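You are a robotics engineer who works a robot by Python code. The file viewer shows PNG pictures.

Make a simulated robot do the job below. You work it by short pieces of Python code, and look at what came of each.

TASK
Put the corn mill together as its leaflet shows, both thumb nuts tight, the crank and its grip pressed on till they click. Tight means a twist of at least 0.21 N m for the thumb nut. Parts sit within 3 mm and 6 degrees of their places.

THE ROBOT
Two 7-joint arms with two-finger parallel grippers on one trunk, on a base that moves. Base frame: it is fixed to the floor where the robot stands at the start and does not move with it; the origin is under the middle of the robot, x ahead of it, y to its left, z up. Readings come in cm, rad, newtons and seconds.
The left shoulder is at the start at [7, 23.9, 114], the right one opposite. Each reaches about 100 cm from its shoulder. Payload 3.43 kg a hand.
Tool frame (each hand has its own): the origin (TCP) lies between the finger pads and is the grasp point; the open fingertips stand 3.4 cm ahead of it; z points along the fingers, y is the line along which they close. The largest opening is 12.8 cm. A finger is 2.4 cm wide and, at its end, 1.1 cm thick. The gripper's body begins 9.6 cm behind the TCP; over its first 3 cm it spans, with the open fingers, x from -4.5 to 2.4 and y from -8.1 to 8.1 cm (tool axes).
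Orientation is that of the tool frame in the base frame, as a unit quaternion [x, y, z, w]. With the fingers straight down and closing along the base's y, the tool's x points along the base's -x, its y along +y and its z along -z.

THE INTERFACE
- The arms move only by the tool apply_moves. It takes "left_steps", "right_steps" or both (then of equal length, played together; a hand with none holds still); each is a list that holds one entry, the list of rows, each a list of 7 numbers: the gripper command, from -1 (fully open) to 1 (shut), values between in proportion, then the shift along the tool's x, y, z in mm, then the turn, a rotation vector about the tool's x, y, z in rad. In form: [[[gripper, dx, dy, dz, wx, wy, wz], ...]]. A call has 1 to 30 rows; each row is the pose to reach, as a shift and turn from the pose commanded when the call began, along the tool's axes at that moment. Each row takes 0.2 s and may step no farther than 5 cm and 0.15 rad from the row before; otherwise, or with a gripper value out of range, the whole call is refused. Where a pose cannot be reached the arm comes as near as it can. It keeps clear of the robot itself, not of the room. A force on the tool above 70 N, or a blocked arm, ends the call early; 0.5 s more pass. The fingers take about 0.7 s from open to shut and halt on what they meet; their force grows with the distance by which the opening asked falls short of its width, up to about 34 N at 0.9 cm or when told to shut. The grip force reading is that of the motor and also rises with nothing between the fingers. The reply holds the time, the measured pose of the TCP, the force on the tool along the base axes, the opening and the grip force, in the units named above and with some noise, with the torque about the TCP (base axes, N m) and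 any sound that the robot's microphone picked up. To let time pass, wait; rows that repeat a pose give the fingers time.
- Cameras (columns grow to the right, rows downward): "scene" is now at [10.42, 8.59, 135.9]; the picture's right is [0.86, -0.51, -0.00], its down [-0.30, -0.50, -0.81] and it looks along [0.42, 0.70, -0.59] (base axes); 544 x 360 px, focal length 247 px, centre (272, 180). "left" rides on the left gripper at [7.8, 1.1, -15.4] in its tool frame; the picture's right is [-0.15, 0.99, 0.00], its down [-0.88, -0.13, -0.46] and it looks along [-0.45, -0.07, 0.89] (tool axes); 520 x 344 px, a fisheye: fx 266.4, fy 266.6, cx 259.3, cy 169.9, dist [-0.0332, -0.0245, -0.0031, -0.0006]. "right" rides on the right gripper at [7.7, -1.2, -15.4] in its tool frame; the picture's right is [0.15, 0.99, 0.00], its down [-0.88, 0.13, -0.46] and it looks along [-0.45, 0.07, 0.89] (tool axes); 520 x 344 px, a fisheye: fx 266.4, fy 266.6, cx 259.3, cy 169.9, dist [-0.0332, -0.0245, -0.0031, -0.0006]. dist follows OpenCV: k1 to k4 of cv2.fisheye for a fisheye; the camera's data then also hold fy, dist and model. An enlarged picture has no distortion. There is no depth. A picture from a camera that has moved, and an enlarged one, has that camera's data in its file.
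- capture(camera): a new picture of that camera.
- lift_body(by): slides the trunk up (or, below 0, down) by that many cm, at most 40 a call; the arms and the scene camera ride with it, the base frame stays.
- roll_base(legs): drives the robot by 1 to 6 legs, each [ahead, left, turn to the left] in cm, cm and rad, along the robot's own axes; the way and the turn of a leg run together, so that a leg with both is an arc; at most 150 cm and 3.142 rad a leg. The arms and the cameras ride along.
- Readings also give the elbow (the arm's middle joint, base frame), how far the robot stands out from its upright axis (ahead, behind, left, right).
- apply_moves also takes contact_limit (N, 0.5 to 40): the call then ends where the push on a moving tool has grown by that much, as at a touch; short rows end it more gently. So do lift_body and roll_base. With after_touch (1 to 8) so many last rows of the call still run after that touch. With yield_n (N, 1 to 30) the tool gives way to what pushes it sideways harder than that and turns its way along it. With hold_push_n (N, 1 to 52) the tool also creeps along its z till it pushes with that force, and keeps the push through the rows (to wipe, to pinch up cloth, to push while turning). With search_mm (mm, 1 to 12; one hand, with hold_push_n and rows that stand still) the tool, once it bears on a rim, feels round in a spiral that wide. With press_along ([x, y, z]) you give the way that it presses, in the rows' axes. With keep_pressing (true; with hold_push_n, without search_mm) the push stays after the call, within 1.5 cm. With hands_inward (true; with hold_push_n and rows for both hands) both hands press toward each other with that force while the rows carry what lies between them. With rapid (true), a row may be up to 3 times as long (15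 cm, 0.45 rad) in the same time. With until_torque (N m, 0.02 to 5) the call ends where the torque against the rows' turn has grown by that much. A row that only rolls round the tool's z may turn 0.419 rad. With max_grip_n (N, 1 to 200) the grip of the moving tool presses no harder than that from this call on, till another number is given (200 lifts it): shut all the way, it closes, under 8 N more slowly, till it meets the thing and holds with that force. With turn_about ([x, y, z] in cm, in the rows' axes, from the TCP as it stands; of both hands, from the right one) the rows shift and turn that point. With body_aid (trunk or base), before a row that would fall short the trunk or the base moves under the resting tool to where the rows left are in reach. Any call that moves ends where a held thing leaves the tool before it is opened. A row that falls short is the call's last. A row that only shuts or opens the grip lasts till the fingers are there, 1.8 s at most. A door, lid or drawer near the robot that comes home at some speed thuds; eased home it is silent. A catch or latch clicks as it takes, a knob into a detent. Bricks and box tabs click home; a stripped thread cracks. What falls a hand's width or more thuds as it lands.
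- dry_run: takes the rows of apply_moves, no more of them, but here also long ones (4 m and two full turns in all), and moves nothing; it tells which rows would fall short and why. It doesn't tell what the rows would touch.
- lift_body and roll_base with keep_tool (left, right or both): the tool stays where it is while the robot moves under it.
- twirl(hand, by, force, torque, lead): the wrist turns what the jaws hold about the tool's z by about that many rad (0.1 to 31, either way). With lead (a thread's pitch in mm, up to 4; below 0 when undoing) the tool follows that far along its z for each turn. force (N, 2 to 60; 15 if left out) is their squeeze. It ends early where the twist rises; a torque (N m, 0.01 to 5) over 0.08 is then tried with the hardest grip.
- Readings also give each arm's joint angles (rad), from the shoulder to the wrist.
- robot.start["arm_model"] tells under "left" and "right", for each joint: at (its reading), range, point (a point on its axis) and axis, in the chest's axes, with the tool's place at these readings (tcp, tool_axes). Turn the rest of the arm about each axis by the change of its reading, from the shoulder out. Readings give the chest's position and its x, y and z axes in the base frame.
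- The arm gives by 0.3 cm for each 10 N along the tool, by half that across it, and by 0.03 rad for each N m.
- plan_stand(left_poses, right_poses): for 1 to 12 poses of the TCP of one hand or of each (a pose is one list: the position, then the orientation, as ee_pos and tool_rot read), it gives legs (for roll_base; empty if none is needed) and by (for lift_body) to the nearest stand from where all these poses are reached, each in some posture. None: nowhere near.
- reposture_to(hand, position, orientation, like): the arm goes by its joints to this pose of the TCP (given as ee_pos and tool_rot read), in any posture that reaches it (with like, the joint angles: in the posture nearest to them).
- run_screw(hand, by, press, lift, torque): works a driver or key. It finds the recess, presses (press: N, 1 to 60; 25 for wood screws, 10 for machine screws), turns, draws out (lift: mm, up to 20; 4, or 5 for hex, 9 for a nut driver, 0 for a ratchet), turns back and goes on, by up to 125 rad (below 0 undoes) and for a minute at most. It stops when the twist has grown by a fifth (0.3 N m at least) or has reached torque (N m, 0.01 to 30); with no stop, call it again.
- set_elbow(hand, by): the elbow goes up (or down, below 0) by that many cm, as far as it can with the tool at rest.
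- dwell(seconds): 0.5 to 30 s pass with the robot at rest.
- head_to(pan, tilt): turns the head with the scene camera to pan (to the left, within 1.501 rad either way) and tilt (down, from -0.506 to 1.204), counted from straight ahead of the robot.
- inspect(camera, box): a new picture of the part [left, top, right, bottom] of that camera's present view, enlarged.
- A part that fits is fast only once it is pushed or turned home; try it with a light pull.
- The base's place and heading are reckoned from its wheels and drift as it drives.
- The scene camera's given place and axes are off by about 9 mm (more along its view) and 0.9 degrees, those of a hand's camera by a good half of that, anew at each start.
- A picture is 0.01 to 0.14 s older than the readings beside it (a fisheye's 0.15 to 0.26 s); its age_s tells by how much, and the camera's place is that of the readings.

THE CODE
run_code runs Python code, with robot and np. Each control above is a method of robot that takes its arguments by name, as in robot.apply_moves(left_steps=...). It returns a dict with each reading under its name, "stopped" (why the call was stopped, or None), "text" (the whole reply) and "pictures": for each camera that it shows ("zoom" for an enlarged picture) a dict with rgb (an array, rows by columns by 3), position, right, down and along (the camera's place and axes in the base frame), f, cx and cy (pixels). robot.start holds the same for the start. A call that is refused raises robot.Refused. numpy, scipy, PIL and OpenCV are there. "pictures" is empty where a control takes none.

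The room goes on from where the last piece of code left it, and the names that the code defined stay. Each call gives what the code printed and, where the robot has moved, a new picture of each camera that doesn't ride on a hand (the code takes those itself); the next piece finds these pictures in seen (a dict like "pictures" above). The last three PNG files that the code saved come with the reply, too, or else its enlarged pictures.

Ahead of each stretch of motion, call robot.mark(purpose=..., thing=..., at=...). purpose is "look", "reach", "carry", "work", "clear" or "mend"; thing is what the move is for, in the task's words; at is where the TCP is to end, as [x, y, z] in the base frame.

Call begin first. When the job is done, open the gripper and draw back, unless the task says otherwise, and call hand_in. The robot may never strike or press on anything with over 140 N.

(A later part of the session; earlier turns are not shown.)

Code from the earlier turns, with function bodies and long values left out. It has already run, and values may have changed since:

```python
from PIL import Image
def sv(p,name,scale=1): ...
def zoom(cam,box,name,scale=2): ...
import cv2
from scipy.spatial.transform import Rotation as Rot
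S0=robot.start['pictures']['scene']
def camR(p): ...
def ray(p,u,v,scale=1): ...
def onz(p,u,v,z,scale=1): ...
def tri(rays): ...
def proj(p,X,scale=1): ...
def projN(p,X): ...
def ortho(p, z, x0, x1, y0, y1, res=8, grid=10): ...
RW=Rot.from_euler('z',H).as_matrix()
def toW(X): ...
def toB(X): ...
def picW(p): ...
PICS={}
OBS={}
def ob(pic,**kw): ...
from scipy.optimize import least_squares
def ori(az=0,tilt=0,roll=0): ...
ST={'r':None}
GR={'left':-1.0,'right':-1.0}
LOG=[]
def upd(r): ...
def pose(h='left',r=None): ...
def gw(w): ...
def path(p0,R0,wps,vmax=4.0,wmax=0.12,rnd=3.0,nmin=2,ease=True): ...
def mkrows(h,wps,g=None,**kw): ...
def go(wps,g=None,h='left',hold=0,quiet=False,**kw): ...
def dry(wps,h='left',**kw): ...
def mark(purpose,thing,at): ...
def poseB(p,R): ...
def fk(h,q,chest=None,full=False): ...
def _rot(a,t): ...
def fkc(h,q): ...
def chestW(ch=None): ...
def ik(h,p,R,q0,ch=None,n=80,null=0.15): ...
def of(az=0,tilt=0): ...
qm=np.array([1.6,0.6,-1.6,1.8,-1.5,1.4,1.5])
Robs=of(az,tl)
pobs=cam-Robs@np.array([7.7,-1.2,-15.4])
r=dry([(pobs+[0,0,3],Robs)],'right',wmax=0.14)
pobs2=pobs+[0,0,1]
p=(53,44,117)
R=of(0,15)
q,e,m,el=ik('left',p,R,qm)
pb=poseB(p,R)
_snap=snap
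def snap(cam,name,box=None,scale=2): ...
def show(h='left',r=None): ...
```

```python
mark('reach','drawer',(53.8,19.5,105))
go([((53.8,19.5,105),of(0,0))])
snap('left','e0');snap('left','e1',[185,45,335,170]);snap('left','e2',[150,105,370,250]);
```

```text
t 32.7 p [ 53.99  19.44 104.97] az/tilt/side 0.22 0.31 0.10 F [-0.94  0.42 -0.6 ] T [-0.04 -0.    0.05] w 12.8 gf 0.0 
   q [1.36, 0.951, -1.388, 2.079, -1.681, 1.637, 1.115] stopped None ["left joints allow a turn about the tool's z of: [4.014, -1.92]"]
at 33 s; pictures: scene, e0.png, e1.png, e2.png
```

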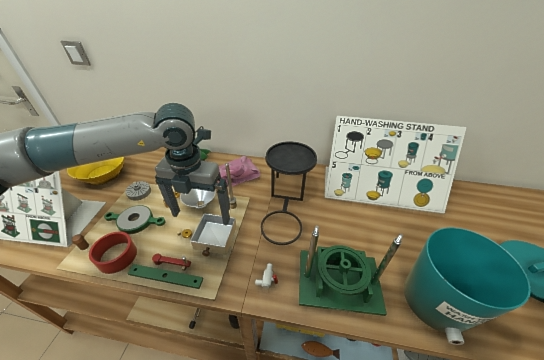

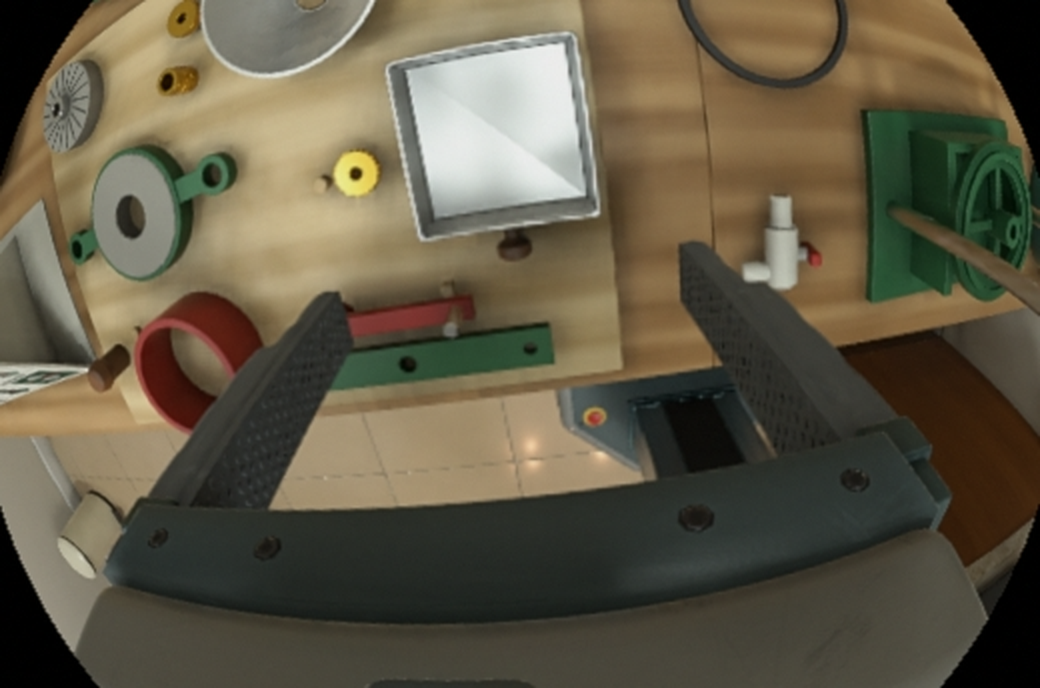

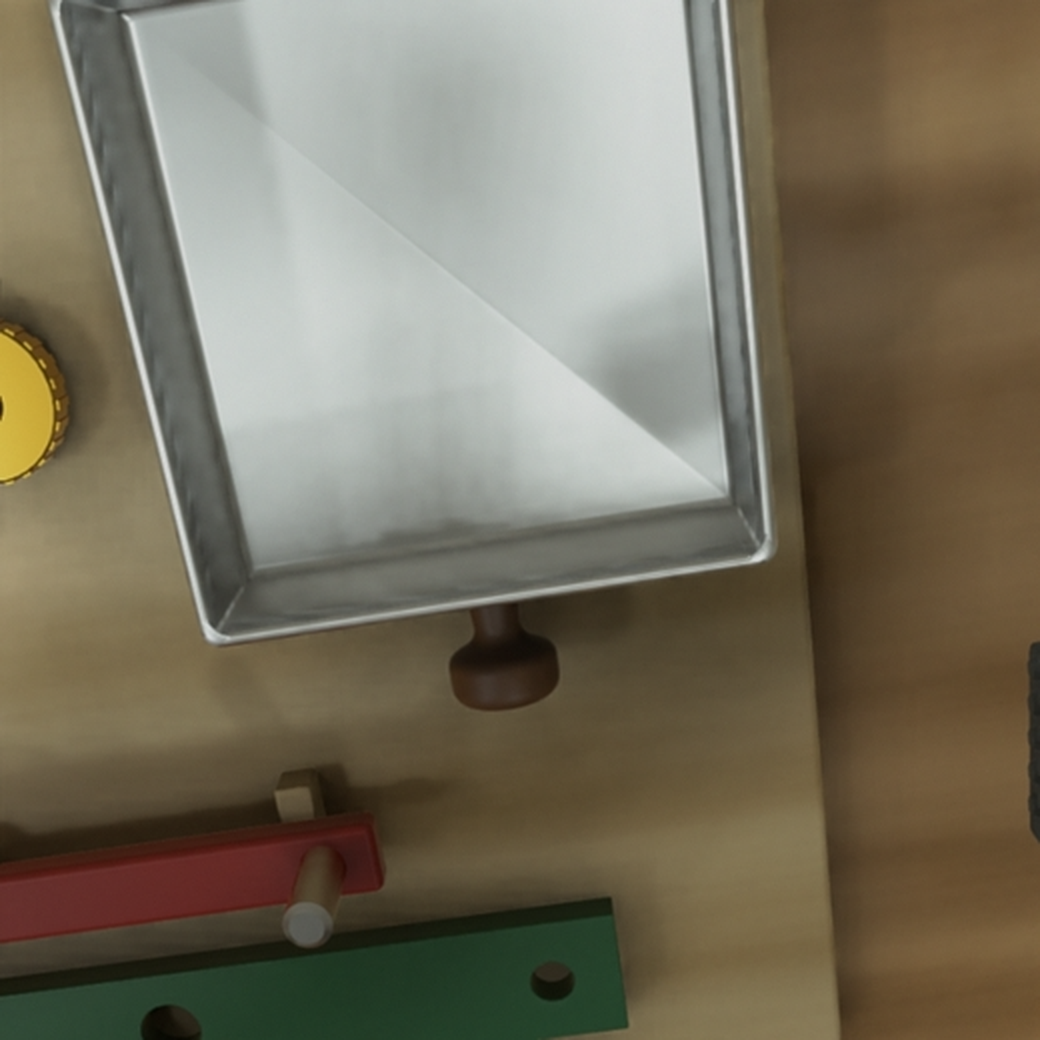

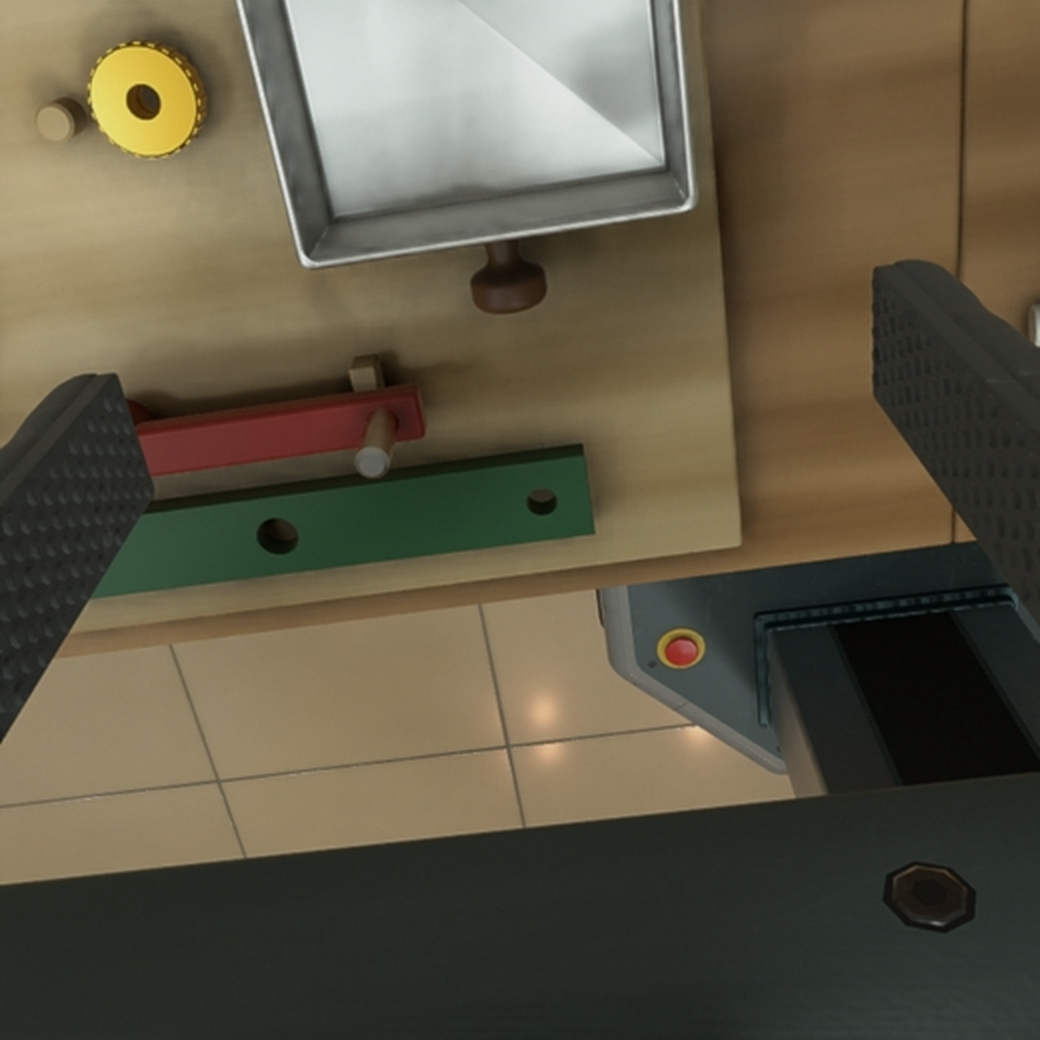

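```python
for n,b in (('e3',[40,65,125,145]),('e4',[160,8,310,128]),('e5',[428,50,490,155])):
    q=snap('left',n,b);print(q['f'],q['position'],q['along'])
```

```text
698.7 [ 61.65  18.23 120.29] [-0.45  0.07 -0.89]
747.2 [ 61.65  18.23 120.29] [-0.45  0.07 -0.89]
651.7 [ 61.65  18.23 120.29] [-0.45  0.07 -0.89]
at 33 s; pictures: e3.png, e4.png, e5.png
```

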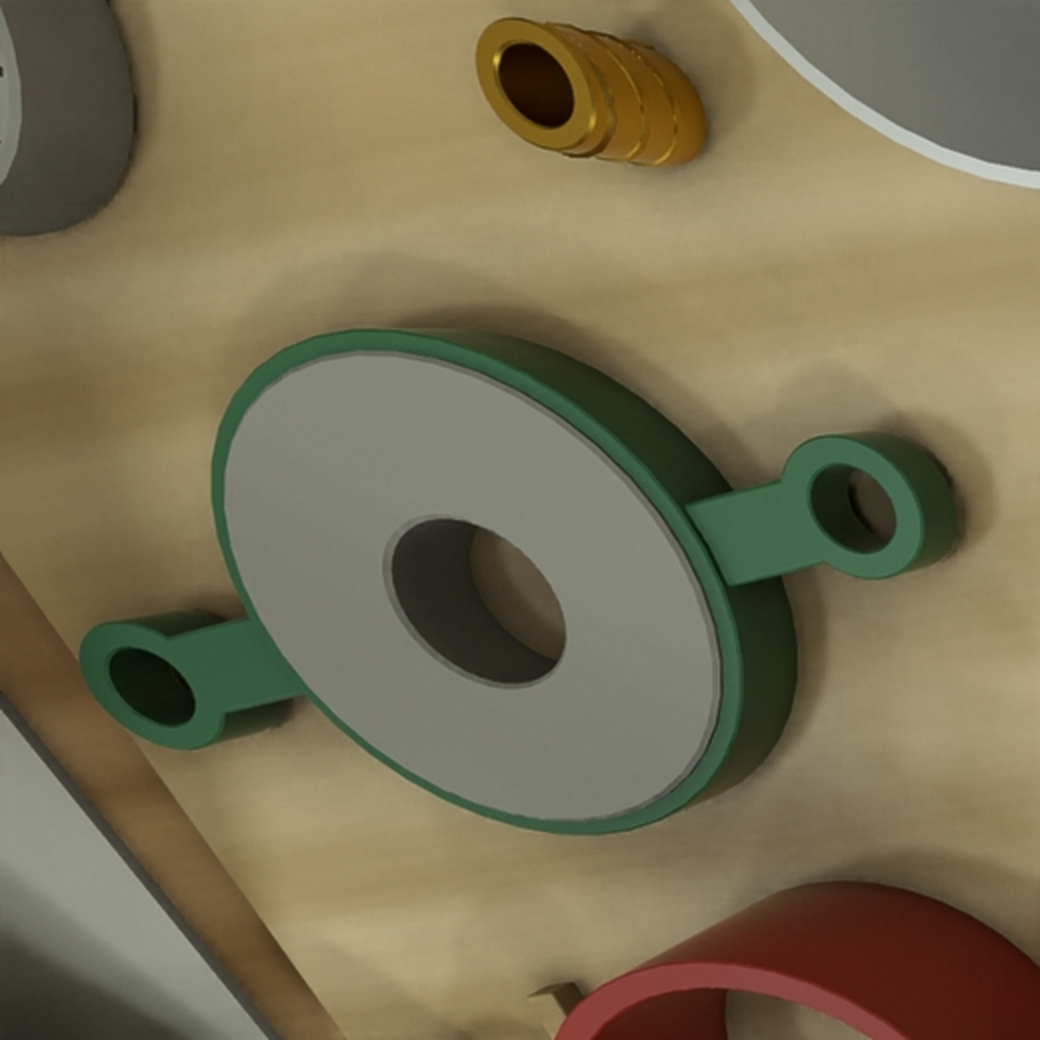

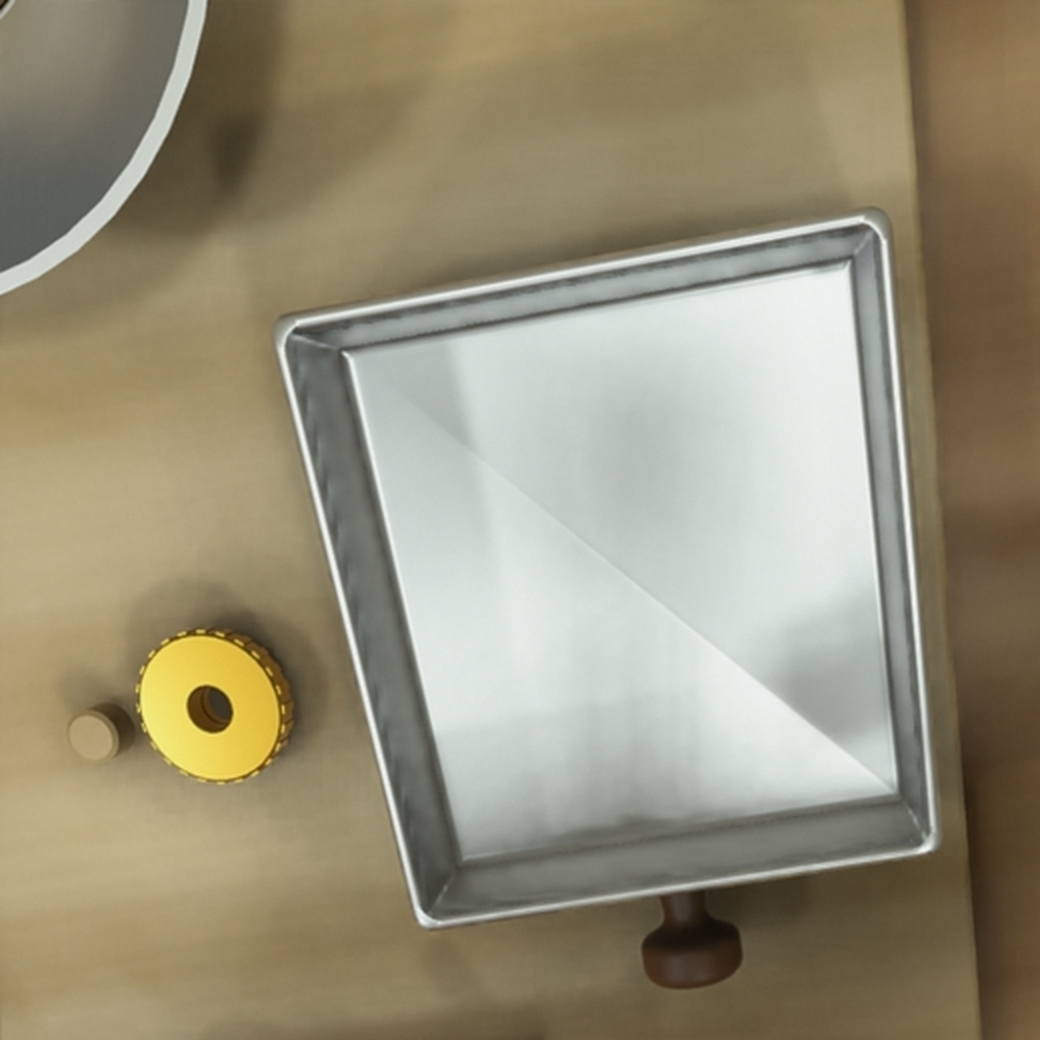

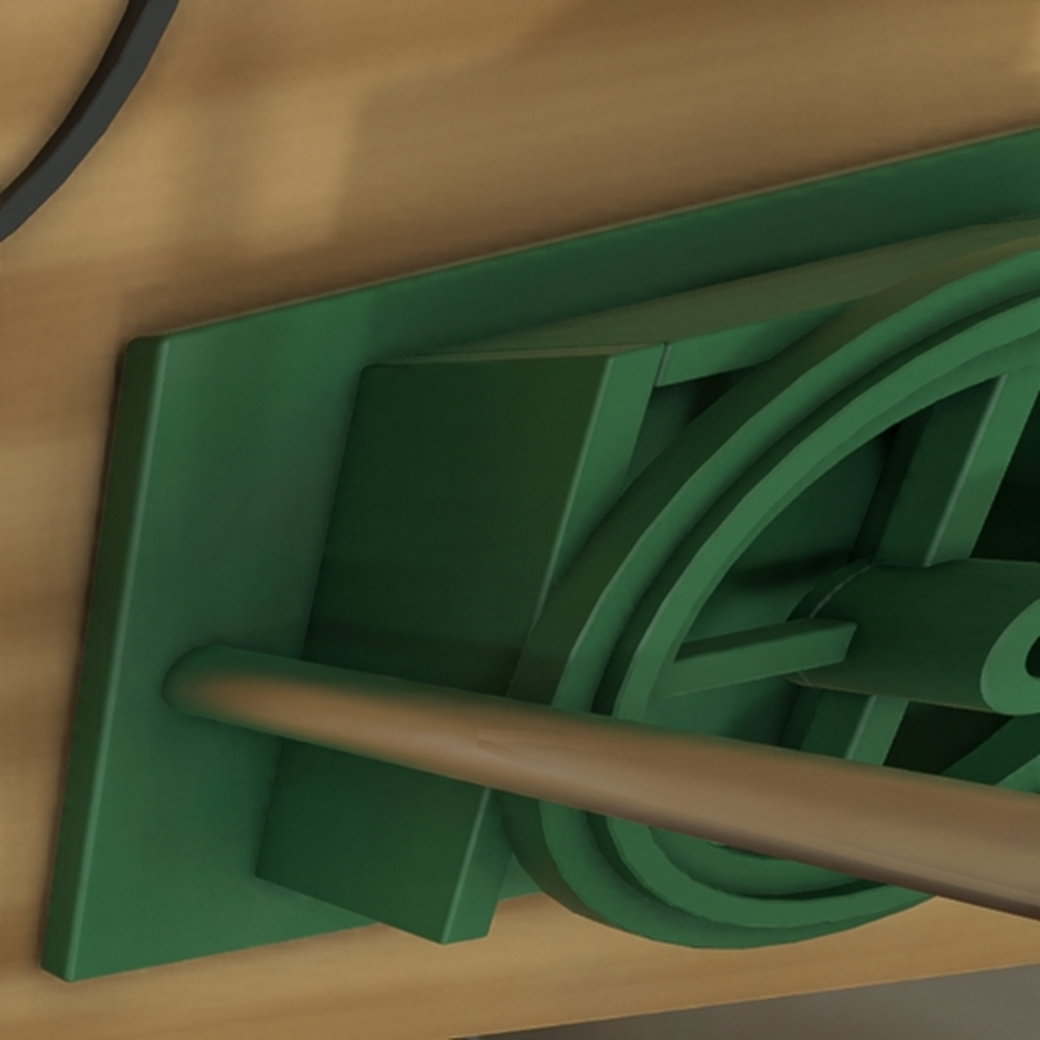

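```python
snap('left','e6',[125,135,195,205]);snap('left','e7',[325,110,395,180]);sv(PICS['d6'],'d6.png',2)
snap('scene','e8',[140,150,270,250],0)
for n in ('d0','d2','d3','e0','e1','e2','e3'):
    q=PICS[n];p,R=q['tool'];print(n,R.T@(q['position']-p),np.round((R.T@camR(q)).T.ravel(),4).tolist())
```

```text
d0 [  7.78   1.24 -15.23] [-0.1467, 0.9892, -0.0004, -0.8803, -0.1307, -0.4561, -0.4512, -0.0666, 0.8899]
d2 [  7.78   1.24 -15.23] [-0.1467, 0.9892, -0.0004, -0.8803, -0.1307, -0.4561, -0.4512, -0.0666, 0.8899]
d3 [  7.78   1.24 -15.23] [-0.1467, 0.9892, -0.0004, -0.8803, -0.1307, -0.4561, -0.4512, -0.0666, 0.8899]
e0 [  7.73   1.21 -15.28] [-0.1485, 0.9889, 0.0002, -0.8802, -0.132, -0.4559, -0.4508, -0.0678, 0.89]
e1 [  7.73   1.21 -15.28] [-0.1485, 0.9889, 0.0002, -0.8802, -0.132, -0.4559, -0.4508, -0.0678, 0.89]
e2 [  7.73   1.21 -15.28] [-0.1485, 0.9889, 0.0002, -0.8802, -0.132, -0.4559, -0.4508, -0.0678, 0.89]
e3 [  7.73   1.21 -15.28] [-0.1485, 0.9889, 0.0002, -0.8802, -0.132, -0.4559, -0.4508, -0.0678, 0.89]
at 33 s; pictures: e6.png, e7.png, d6.png
```

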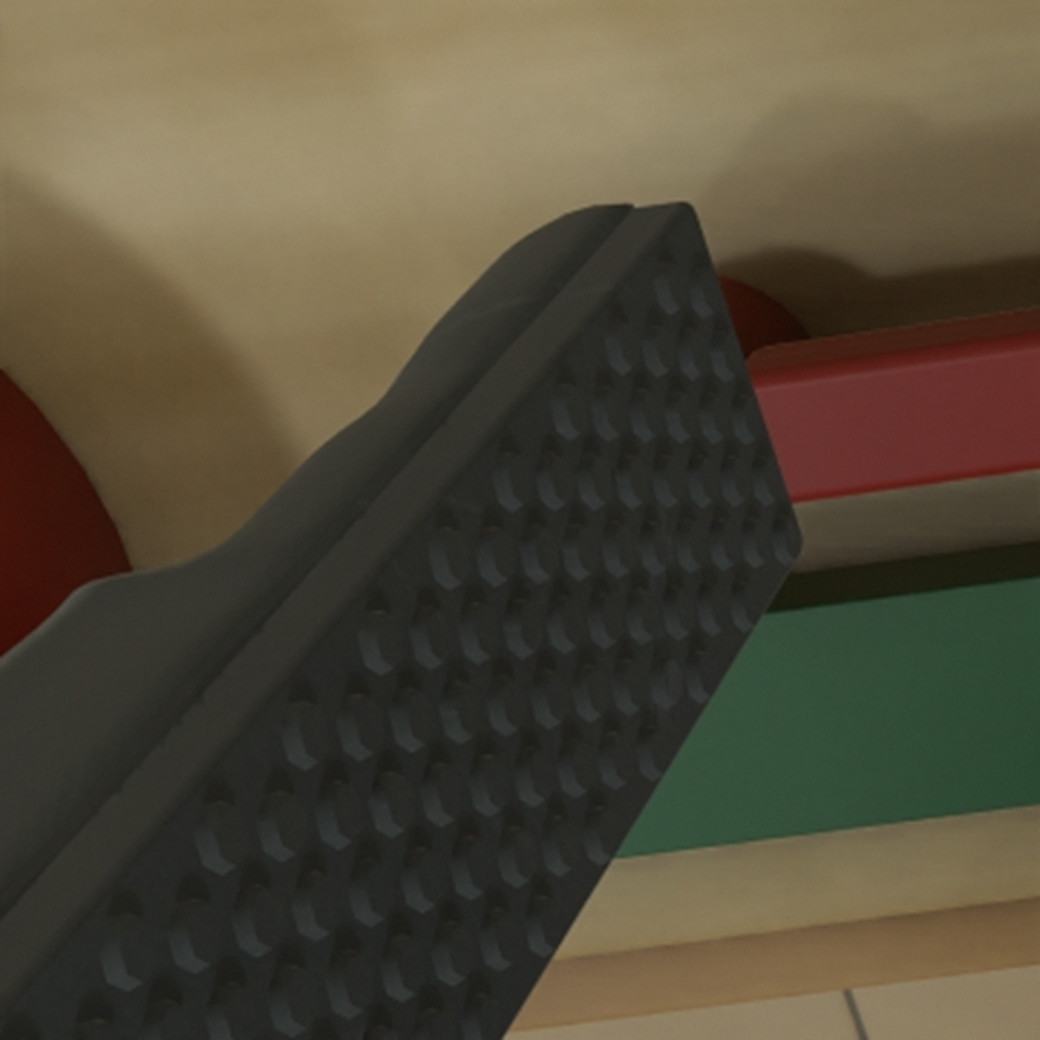

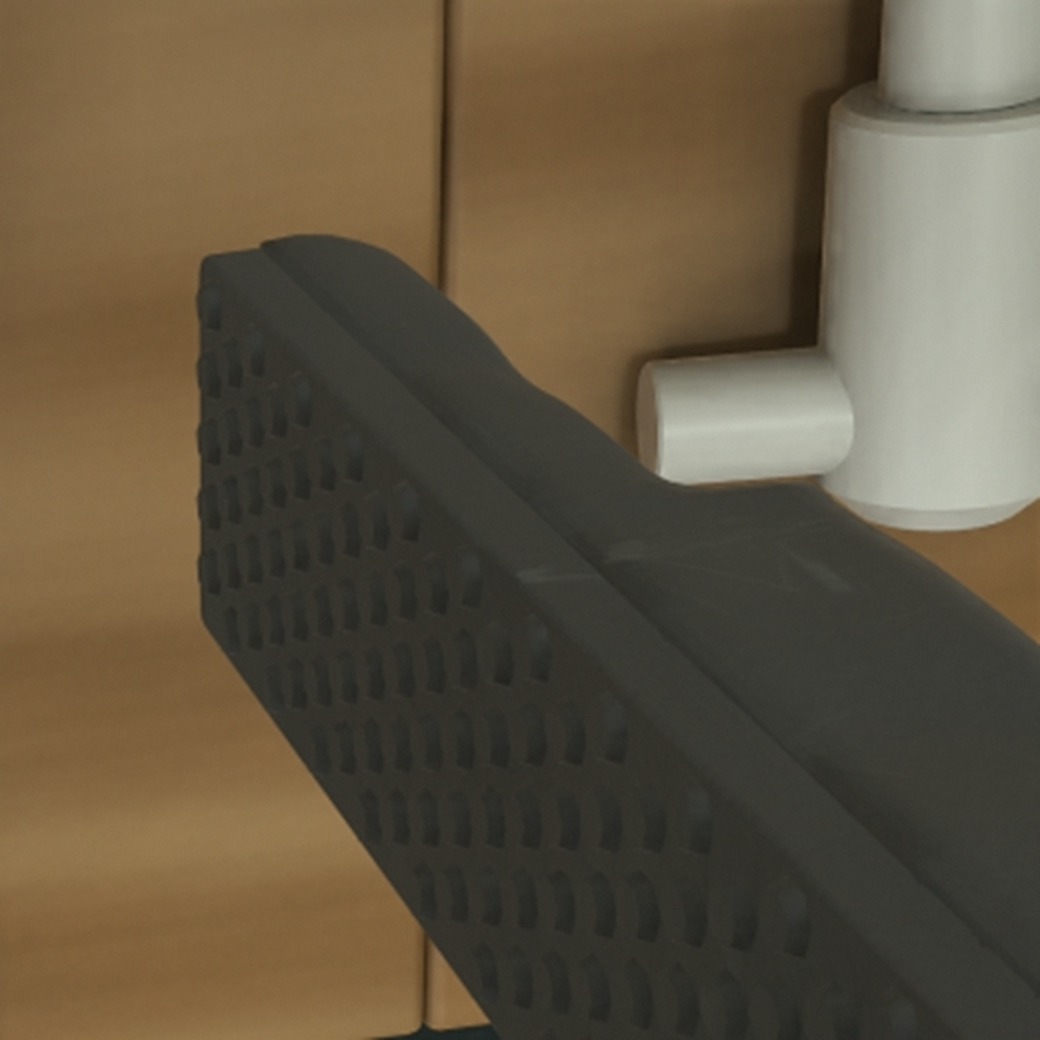

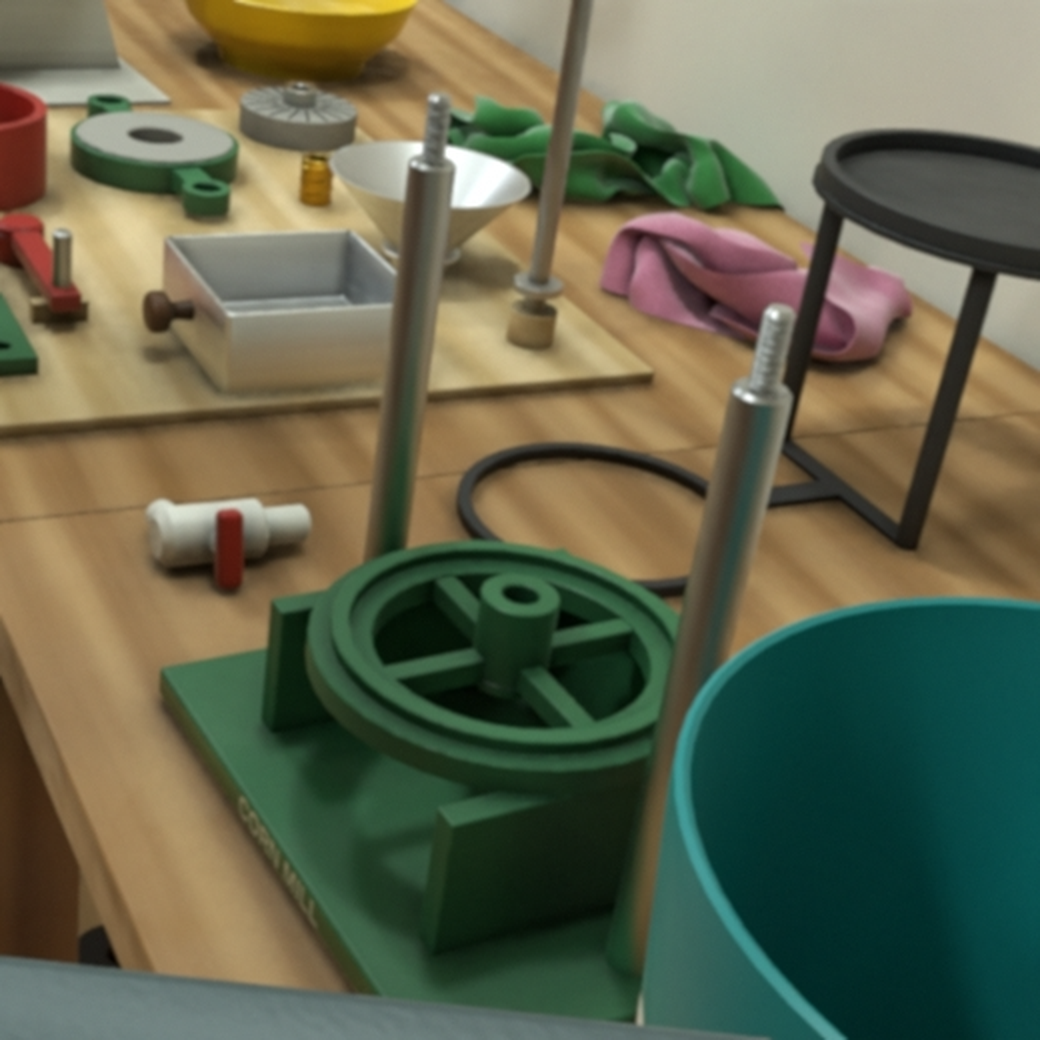

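```python
ob('c1',pLtip=(316,40),pRtip=(934,102),pLsh=(307,85),pRsh=(909,146),hub=(523,309),plFL=(179,603),plFR=(824,681),plBL=(191,210),plBR=(734,266),wLo=(326,490),wLi=(353,492),wRi=(694,535),wRo=(723,538),wLBo=(317,182),wRBo=(663,217),wLob=(305,554),wLib=(333,557),wRib=(656,597),wRob=(683,600))
ob('a1',wLo=(307,485),wLi=(334,488),wRi=(676,523),wRo=(704,525),wLob=(267,561),wLib=(294,563),wRib=(613,597),wRob=(640,599),wRBo=(583,256))
ob('d6',pLtip=(439,98),pRtip=(779,311),pLsh=(431,165),pRsh=(763,393),hub=(520,594),plFL=(162,670),wLo=(271,599),wLi=(279,613),wRi=(440,806),wRo=(452,826),wRob=(435,953),wLib=(270,732),dFR=(228,312),dFL=(164,238),dBL=(349,232),ckP=(62,234),earR=(206,188),stone=(156,134),earL=(110,100),bdBR=(652,371),worm=(316,157))
ob('e5',plFL=(70,982),plBL=(165,337),wLo=(444,943),wLi=(489,935),wLBo=(611,355),wLob=(256,874))
ob('c2',dFR=(584,621),dFL=(353,580),dBL=(445,395),dBR=(655,426),nut1=(324,522),nut2=(254,259),worm=(188,301),bdBR=(752,287),earR=(146,437),ckH=(123,688),ckP=(306,688),peg=(271,523),sptop=(599,62),spcol=(632,299))
ob('c3',burr=(527,61),earL=(375,220),earR=(660,247),stone=(513,231),worm=(695,137),nut2=(748,101),nut1=(807,319),brL=(524,524),brM=(688,556),brR=(857,589),brFL=(479,544),brBL=(514,492),brFR=(877,622),brBR=(900,568),bdFR=(964,690),bdFL=(84,515),ckH=(641,457),ckP=(792,455),peg=(763,317))
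ob('d2',burr=(188,291),nut2=(789,170),worm=(784,373),earL=(232,861),earR=(890,706),stone=(554,783))
ob('d3',nut1=(272,796),peg=(185,817),dFL=(439,918),dFR=(795,864),dBL=(421,548),dBR=(793,484),bdBR=(730,23),spcol=(634,194))
ob('d4',earL=(170,311),earR=(620,205),stone=(391,258),nut1=(906,236),peg=(831,254),ckH=(826,514),brL=(715,621),brFL=(682,660),brBL=(674,594),bdFL=(199,761))
ob('e2',nut1=(143,101),peg=(55,121),ckP=(372,463),brM=(278,536),brR=(542,501),brFR=(595,533),brBR=(585,456),bdFR=(742,545))
ob('e3',worm=(535,85),earR=(853,507),earL=(152,685),stone=(475,602))
ob('e4',nut1=(210,708),peg=(93,736),dFL=(418,931),dFR=(942,850),dBL=(273,318),dBR=(888,205))
ob('LZ1',bdFL=(177,631))
FING=[('e6',(692,203),(1,-1),12.8),('e6',(805,551),(-1,-1),12.8),('e7',(203,258),(1,1),12.8),('e7',(202,620),(-1,1),12.8)]
# camera (as given) in tool frame
CT=np.array([7.74,1.22,-15.26]);CR=np.array([-0.1474,0.9891,-0.0001,-0.8803,-0.1312,-0.456,-0.451,-0.0671,0.89]).reshape(3,3).T;CR=Rot.from_matrix(CR).as_matrix()
CAL={'left':np.zeros(6),'scene':np.zeros(6),'right':np.zeros(6),0:np.zeros(6),1:np.zeros(6)}
def cam(p,cal=None):
    if isinstance(p,str):p=PICS[p]
    cal=cal or CAL;c=cal[p['cam']];R=camR(p);o=p['position']+R@c[:3];R=R@Rot.from_rotvec(c[3:]).as_matrix()
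    if 'stand' in p:
        s=cal[p['stand']];Rs=Rot.from_rotvec(s[3:]).as_matrix();o=Rs@o+s[:3];R=Rs@R
    return o,R
def dcam(p,u,v):
    if isinstance(p,str):p=PICS[p]
    u=(u+.5)/2;v=(v+.5)/2
    if p.get('model')=='fisheye':
        K=np.array([[p['f'],0,p['cx']],[0,p['fy'],p['cy']],[0,0,1.]])
        q=cv2.fisheye.undistortPoints(np.array([[[u,v]]],float),K,np.array(p['dist'],float))[0,0];d=np.array([q[0],q[1],1.])
    else: d=np.array([(u-p['cx'])/p['f'],(v-p['cy'])/p['f'],1.])
    return d/np.linalg.norm(d)
def Ray(n,u,v):
    o,R=cam(n);return o,R@dcam(n,u,v)
def Z(n,u,v,z):
    o,d=Ray(n,u,v);return o+d*(z-o[2])/d[2]
PT={}
def bundle(verbose=True):
    names=[k for k,o in OBS.items() if len({tuple(np.round(PICS[n]['position'])) for n in o})>1]
    X0=np.array([tri([Ray(n,*uv) for n,uv in OBS[k].items()])[0] for k in names])
    pics=sorted({n for k in names for n in OBS[k]});keys=list(CAL)
    I=[];J=[];Dm=[];Wt=[]
    for i,k in enumerate(names):
        for n,uv in OBS[k].items():
            d=dcam(n,*uv);I.append(i);J.append(pics.index(n));Dm.append(d);Wt.append(1/np.hypot(0.7/PICS[n]['f']*(1 if PICS[n].get('model') else d[2]),0.0004))
    I=np.array(I);J=np.array(J);Dm=np.array(Dm);Wt=np.array(Wt);nk=len(keys)*6
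    sig={'left':[.35]*3+[.007]*3,'right':[.35]*3+[.007]*3,'scene':[.6,.6,.9]+[.012]*3,0:[1,1,.05,.002,.002,.03],1:[.4,.4,.05,.002,.002,.01]}
    def res(x,ret=False):
        cal={k:x[6*i:6*i+6] for i,k in enumerate(keys)};fp=x[nk:nk+3];X=x[nk+3:].reshape(-1,3)
        cs=[cam(n,cal) for n in pics];o=np.array([c[0] for c in cs])[J];R=np.array([c[1] for c in cs])[J]
        d=np.einsum('nji,nj->ni',R,X[I]-o);d/=np.linalg.norm(d,axis=1)[:,None];e=(d-Dm)*Wt[:,None]
        c=cal['left'];oc=CT+CR@c[:3];Rc=CR@Rot.from_rotvec(c[3:]).as_matrix();ef=[]
        for n,uv,s,w in FING:
            d=Rc.T@(np.array([s[0]*(1.2+fp[0]),s[1]*(w/2+fp[1]),3.4+fp[2]])-oc);ef.append((d/np.linalg.norm(d)-dcam(n,*uv))/0.001)
        if ret: return e,np.array(ef),cal,fp,X
        lv=[(X[names.index(a),2]-X[names.index(b),2])/0.04 for a,b in LEVEL if a in names and b in names]
        vt=[(X[names.index(a),:2]-X[names.index(b),:2])/0.04 for a,b in VERT if a in names and b in names]
        return np.r_[e.ravel(),np.ravel(ef),fp/[.05,.05,.08],np.concatenate([cal[k]/sig[k] for k in keys]),lv,np.ravel(vt)]
    s=least_squares(res,np.r_[np.concatenate([CAL[k] for k in keys]),0,0,0,X0.ravel()],loss='soft_l1',f_scale=2)
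    e,ef,cal,fp,X=res(s.x,True);CAL.update(cal);PT.update(dict(zip(names,X)))
    sd=np.sqrt(np.diag(np.linalg.inv(s.jac.T@s.jac)))
    for i,k in enumerate(keys): print(k,cal[k][:3],np.degrees(cal[k][3:]),'sd',sd[6*i:6*i+3],np.degrees(sd[6*i+3:6*i+6]))
    en=np.linalg.norm(e,axis=1);print('rms',np.sqrt((en**2).mean()),'fing',np.linalg.norm(ef,axis=1),fp,'cam in tool',CT+CR@cal['left'][:3])
    print('bad',[(names[I[i]],pics[J[i]],round(en[i],1)) for i in np.where(en>3)[0]])
    if verbose:
        for k in names: print(k,PT[k],end='; ')
LEVEL=[('bdFL','bdFR'),('bdBR','bdFR'),('brL','brR'),('earL','earR'),('plFL','plFR'),('plFL','plBL'),('pLsh','pRsh'),('nut1','nut2')]
VERT=[('pLtip','pLsh'),('pRtip','pRsh'),('wLo','wLob'),('wRo','wRob'),('wLi','wLib'),('wRi','wRib')]
bundle()
```

```text
left [0.25 0.16 0.79] [ 0.19  0.02 -0.31] sd [0.03 0.05 0.04] [0.09 0.06 0.05]
scene [-0.59  0.41  0.83] [-0.25  0.62 -0.15] sd [0.09 0.09 0.09] [0.08 0.06 0.07]
right [-0.31  0.38  0.41] [ 0.23 -0.49  0.49] sd [0.07 0.06 0.09] [0.05 0.05 0.07]
0 [0.25 0.12 0.01] [-0.01 -0.08  1.18] sd [0.16 0.15 0.05] [0.09 0.08 0.07]
1 [ 0.08 -0.02 -0.01] [ 0.02 -0.   -0.04] sd [0.08 0.06 0.04] [0.05 0.05 0.04]
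rms 0.7971798263495838 fing [0.8  1.3  0.61 1.66] [-0.04 -0.01  0.02] cam in tool [  7.21   1.39 -14.63]
bad []
pRtip [ 53.21 -27.77 108.05]; pRsh [ 53.23 -27.8  105.84]; plFL [43.73 -8.58 86.09]; plFR [ 45.56 -30.38  86.09]; plBL [59.48 -7.33 86.11]; hub [ 52.5  -18.82  94.37]; pLtip [ 51.76  -9.88 108.06]; pLsh [ 51.76  -9.88 105.83]; dFR [53.63 14.46 90.03]; dFL [53.49 25.03 89.99]; dBL [64.28 25.13 89.95]; dBR [64.43 14.61 89.99]; nut1 [57.96 29.05 87.04]; nut2 [73.48 40.66 87.05]; worm [68.49 41.41 88.63]; bdBR [78.36 13.74 85.59]; brR [43.85 19.77 86.58]; brM [43.73 28.72 86.6 ]; brL [43.67 37.71 86.58]; ckH [47.73 33.17 87.86]; bdFR [40.66 13.17 85.57]; brFL [42.2  39.25 86.54]; brBL [45.11 39.27 86.59]; brFR [42.41 18.16 86.55]; brBR [45.31 18.18 86.61]; ckP [47.87 24.19 90.72]; earR [60.6  39.7  87.38]; stone [59.87 48.66 87.76]; earL [59.16 57.61 87.37]; burr [72.33 55.42 89.01]; wLo [ 46.25 -12.77  91.32]; wLi [ 46.3  -13.69  91.33]; wRi [ 47.23 -24.89  91.35]; wRo [ 47.3  -25.81  91.33]; wLBo [ 58.26 -11.82  91.3 ]; wRBo [ 59.26 -24.83  91.53]; wLob [ 46.27 -12.77  86.2 ]; wLib [ 46.29 -13.71  86.37]; wRib [ 47.22 -24.91  86.39]; wRob [ 47.31 -25.84  86.4 ]; peg [57.72 31.81 86.63]; spcol [72.87 18.57 89.26]; bdFL [39.97 60.83 85.57];
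at 33 s; pictures: none, as the robot has not moved
```

```python
PAIRS=[]
def rawpose(h='left',r=None):
    r=r or ST['r']; return toW(r[h+'_ee_pos']), RW.T@Rot.from_quat(r[h+'_tool_rot']).as_matrix()
def upd(r):
    if 'left_ee_pos' in r:
        ST['r']=r; LOG.append({k:v for k,v in r.items() if k!='pictures'})
        q=picW(robot.capture(camera='left')['pictures']['left'])
        R=Rot.from_matrix(camR(q)@CR.T).as_matrix();ST['pose']=(q['position']-R@CT,R)
        p1,R1=rawpose();PAIRS.append(np.r_[R.T@(p1-ST['pose'][0]),np.degrees(Rot.from_matrix(R.T@R1).as_rotvec())])
    return r
def pose(h='left',r=None):
    if h=='left' and (r is None or r is ST['r']): return ST['pose'][0].copy(),ST['pose'][1].copy()
    return rawpose(h,r)
def grip(g,n=1,**kw):
    r=upd(robot.apply_moves(left_steps=[[[float(g),0,0,0,0,0,0]]*n],**kw));GR['left']=float(g);show();return r
upd(ST['r']);show()
mark('reach','drawer',(55.06,19.76,90.0))
go([((55.06,19.76,96),of(0.7)),((55.06,19.76,90.0),None)],g=gw(12.2),vmax=2.5)
grip(1,max_grip_n=25)
snap('left','f0');print(np.array(PAIRS))
```

```text
t 32.7 p [ 53.99  19.46 104.99] az/tilt/side 0.16 0.32 0.12 F [-0.94  0.42 -0.6 ] T [-0.04 -0.    0.05] w 12.8 gf 0.0 
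   q [1.36, 0.951, -1.388, 2.079, -1.681, 1.637, 1.115] stopped None ["left joints allow a turn about the tool's z of: [4.014, -1.92]"]
t 35.0 p [55.07 19.82 90.06] az/tilt/side 0.64 -0.09 -0.18 F [ 0.38 -0.34  1.3 ] T [ 0.02 -0.01 -0.02] w 12.23 gf 0.0 
   q [1.14, 0.904, -1.497, 1.925, -1.911, 1.414, 1.049] stopped None ["left joints allow a turn about the tool's z of: [4.014, -2.094]"]
t 36.1 p [54.95 19.66 89.95] az/tilt/side 0.67 -0.26 0.01 F [-0.28  0.04  0.3 ] T [-0.05 -0.   -0.05] w 10.76 gf 20.3 
   q [1.14, 0.902, -1.496, 1.923, -1.911, 1.415, 1.047] stopped None ["left joints allow a turn about the tool's z of: [4.014, -2.094]"]
[[ 0.    0.02  0.02 -0.02 -0.01 -0.06]
 [-0.13  0.06 -0.01  0.12 -0.06  0.01]
 [ 0.01 -0.08 -0.07 -0.11 -0.05  0.04]]
at 36 s; pictures: scene, f0.png
```

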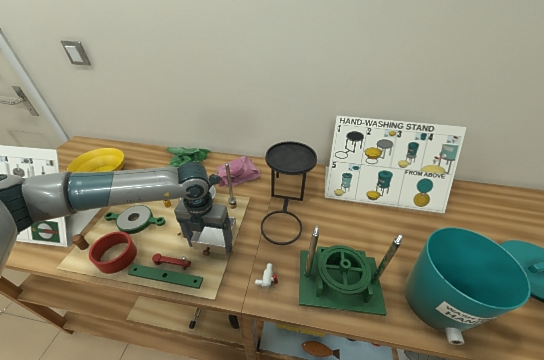

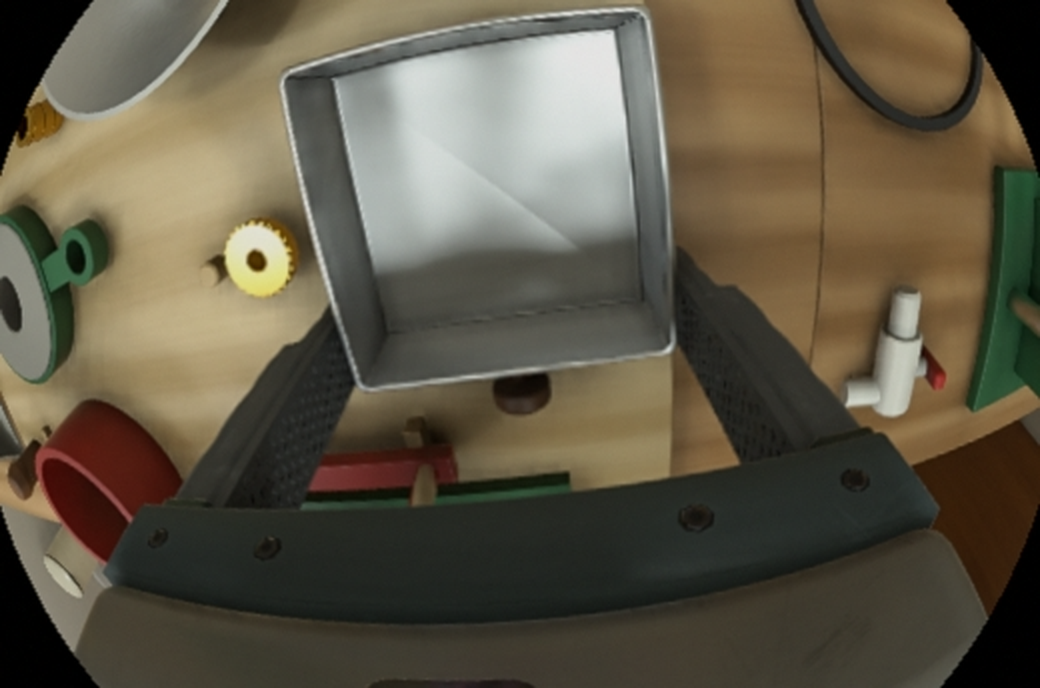

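```python
MC=np.array([52.5,-18.83]);MY=4.66
def M(x,y,z):
    c,s=np.cos(np.radians(MY)),np.sin(np.radians(MY));return np.array([MC[0]+c*x-s*y,MC[1]+s*x+c*y,z])
def Mi(p):
    c,s=np.cos(np.radians(MY)),np.sin(np.radians(MY));d=np.array(p[:2])-MC;return np.array([c*d[0]+s*d[1],-s*d[0]+c*d[1],p[2]])
print([Z('f0',*uv,90.0) for uv in ((362,392),(675,353),(280,73),(649,6))])
w=[((54.9,19.6,97),None),((36.5,6,96.5),of(3)),(M(-16.8,0,91.2),of(MY))]
dry(w)
mark('carry','drawer',M(-7.4,0,90.7))
go(w,vmax=3.5,rnd=5,hold=1)
snap('left','f1');snap('scene','f2',[280,222,420,360]);snap('right','f3');
```

```text
[array([53.53, 24.81, 90.  ]), array([53.68, 14.41, 90.  ]), array([64.17, 24.97, 90.  ]), array([64.36, 14.54, 90.  ])]
17 rows: every row is in reach
t 40.4 p [ 35.58 -20.02  91.44] az/tilt/side 4.30 0.07 -0.02 F [-0.46 -0.22 -1.6 ] T [ 0.01  0.05 -0.04] w 10.76 gf 20.5 
   q [1.079, 0.002, -1.641, 2.014, -2.049, 1.714, 2.07] stopped None ["left joints allow a turn about the tool's z of: [5.236, -1.047]"]
at 40 s; pictures: scene, f1.png, f2.png, f3.png
```

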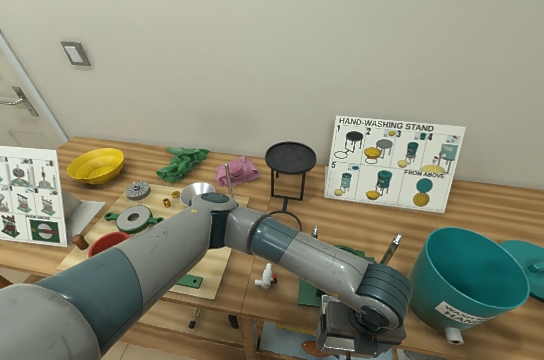

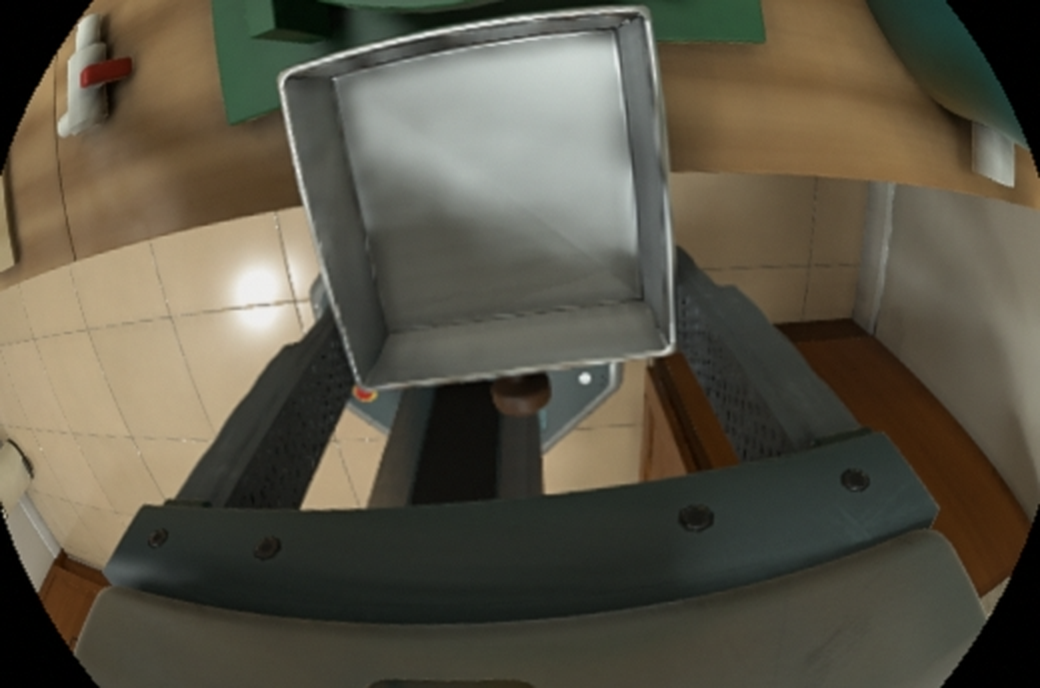

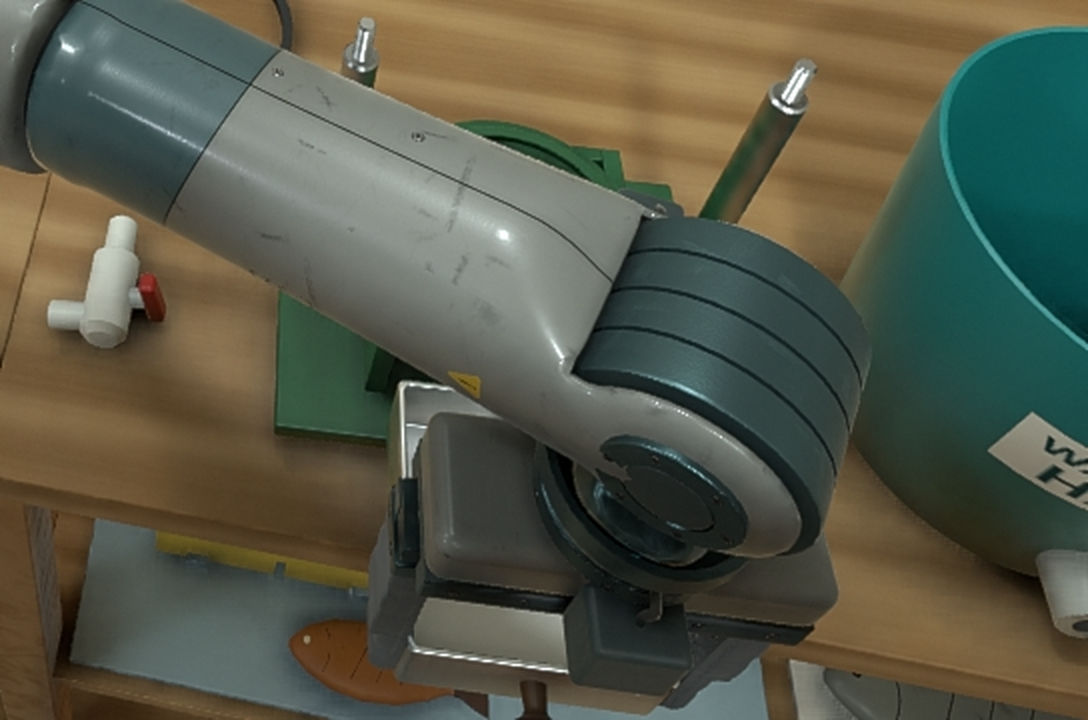

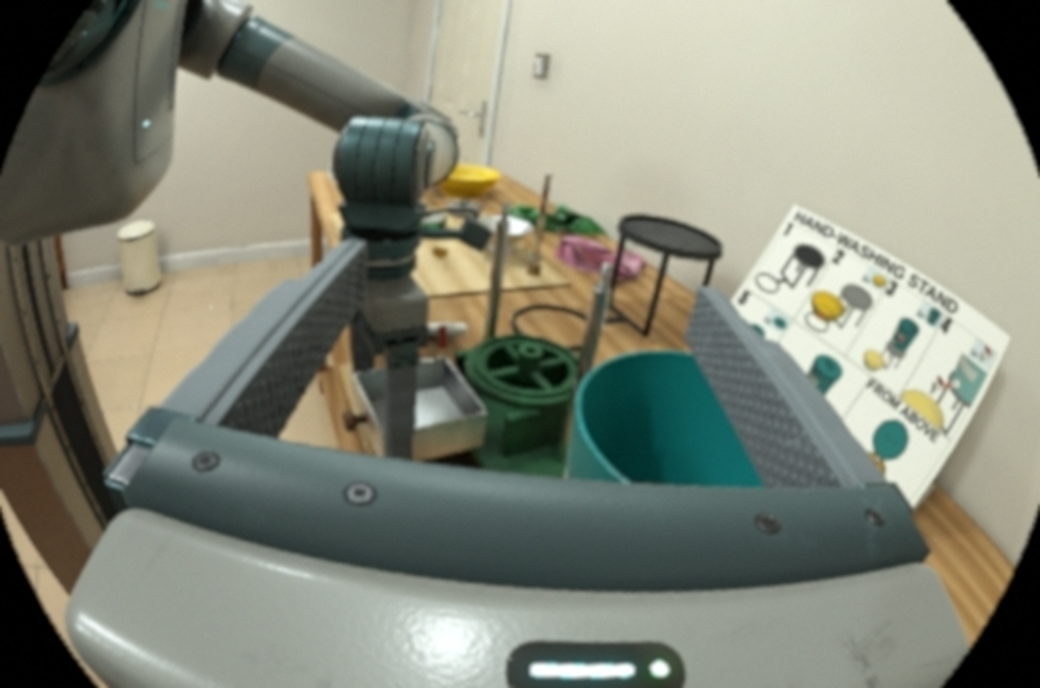

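```python
def P2(n,X):
    p=PICS[n];o,R=cam(p);q=dict(p,position=o,right=R[:,0],down=R[:,1],along=R[:,2])
    u,v=projN(q,np.atleast_2d(np.array(X,float)));return np.stack([u*2-.5,v*2-.5],1)
def over(n,pts=(),circles=(),lines=(),out=None):
    p=PICS[n];im=cv2.resize(p['rgb'],None,fx=2,fy=2,interpolation=cv2.INTER_CUBIC)
    for X in pts:
        u,v=P2(n,X)[0]
        if abs(u)<5000 and abs(v)<5000: cv2.drawMarker(im,(int(round(u)),int(round(v))),(255,0,255),cv2.MARKER_CROSS,12,1)
    t=np.linspace(0,2*np.pi,49)
    for c,r in circles:
        for u,v in P2(n,np.array(c)+np.stack([r*np.cos(t),r*np.sin(t),0*t],1)):
            if abs(u)<5000 and abs(v)<5000: cv2.circle(im,(int(round(u)),int(round(v))),1,(255,0,255),-1)
    for a,b in lines:
        for u,v in P2(n,np.linspace(a,b,40)):
            if abs(u)<5000 and abs(v)<5000: cv2.circle(im,(int(round(u)),int(round(v))),1,(0,255,255),-1)
    Image.fromarray(im).save((out or n)+'.png')
print(Mi(pose()[0]),toW(ST['r']['left_elbow']))
print('drawer',[Mi(Z('f1',*uv,91.45)) for uv in ((362,392),(675,353),(278,73),(649,6))])
print('plate',Mi(Z('f1',229,124,86.15)),Mi(Z('f1',766,43,86.15)),'wall',Mi(Z('f1',249,39,86.2)),Mi(Z('f1',277,34,91.35)))
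print(fk('left',ST['r']['left_joint angles'],None,True)[2])
snap('right','f4',[165,150,285,245],0);p,R=pose()
over('f4',[p+R@np.array(x) for x in ((9.3,5.3,0),(9.3,5.3,4.35),(9.3,-5.3,0),(-1.4,5.3,0),(-1.4,-5.3,0))])
```

```text
[-16.96   0.19  91.44] [ 46.59  12.26 111.52]
drawer [array([-18.3 ,   5.39,  91.45]), array([-18.34,  -5.04,  91.45]), array([-7.61,  5.44, 91.45]), array([-7.63, -5.12, 91.45])]
plate [-8.2  10.57 86.15] [ -8.32 -11.26  86.15] wall [-4.88  8.91 86.2 ] [-6.35  5.32 91.35]
[[  8.66   7.15 131.99]
 [  8.66  14.76 132.02]
 [ 19.99  14.8  125.96]
 [ 46.34  11.65 111.61]
 [ 44.52   0.55 111.65]
 [ 35.21 -20.11 114.9 ]
 [ 35.22 -20.11 109.4 ]]
at 40 s; pictures: f4.png
```

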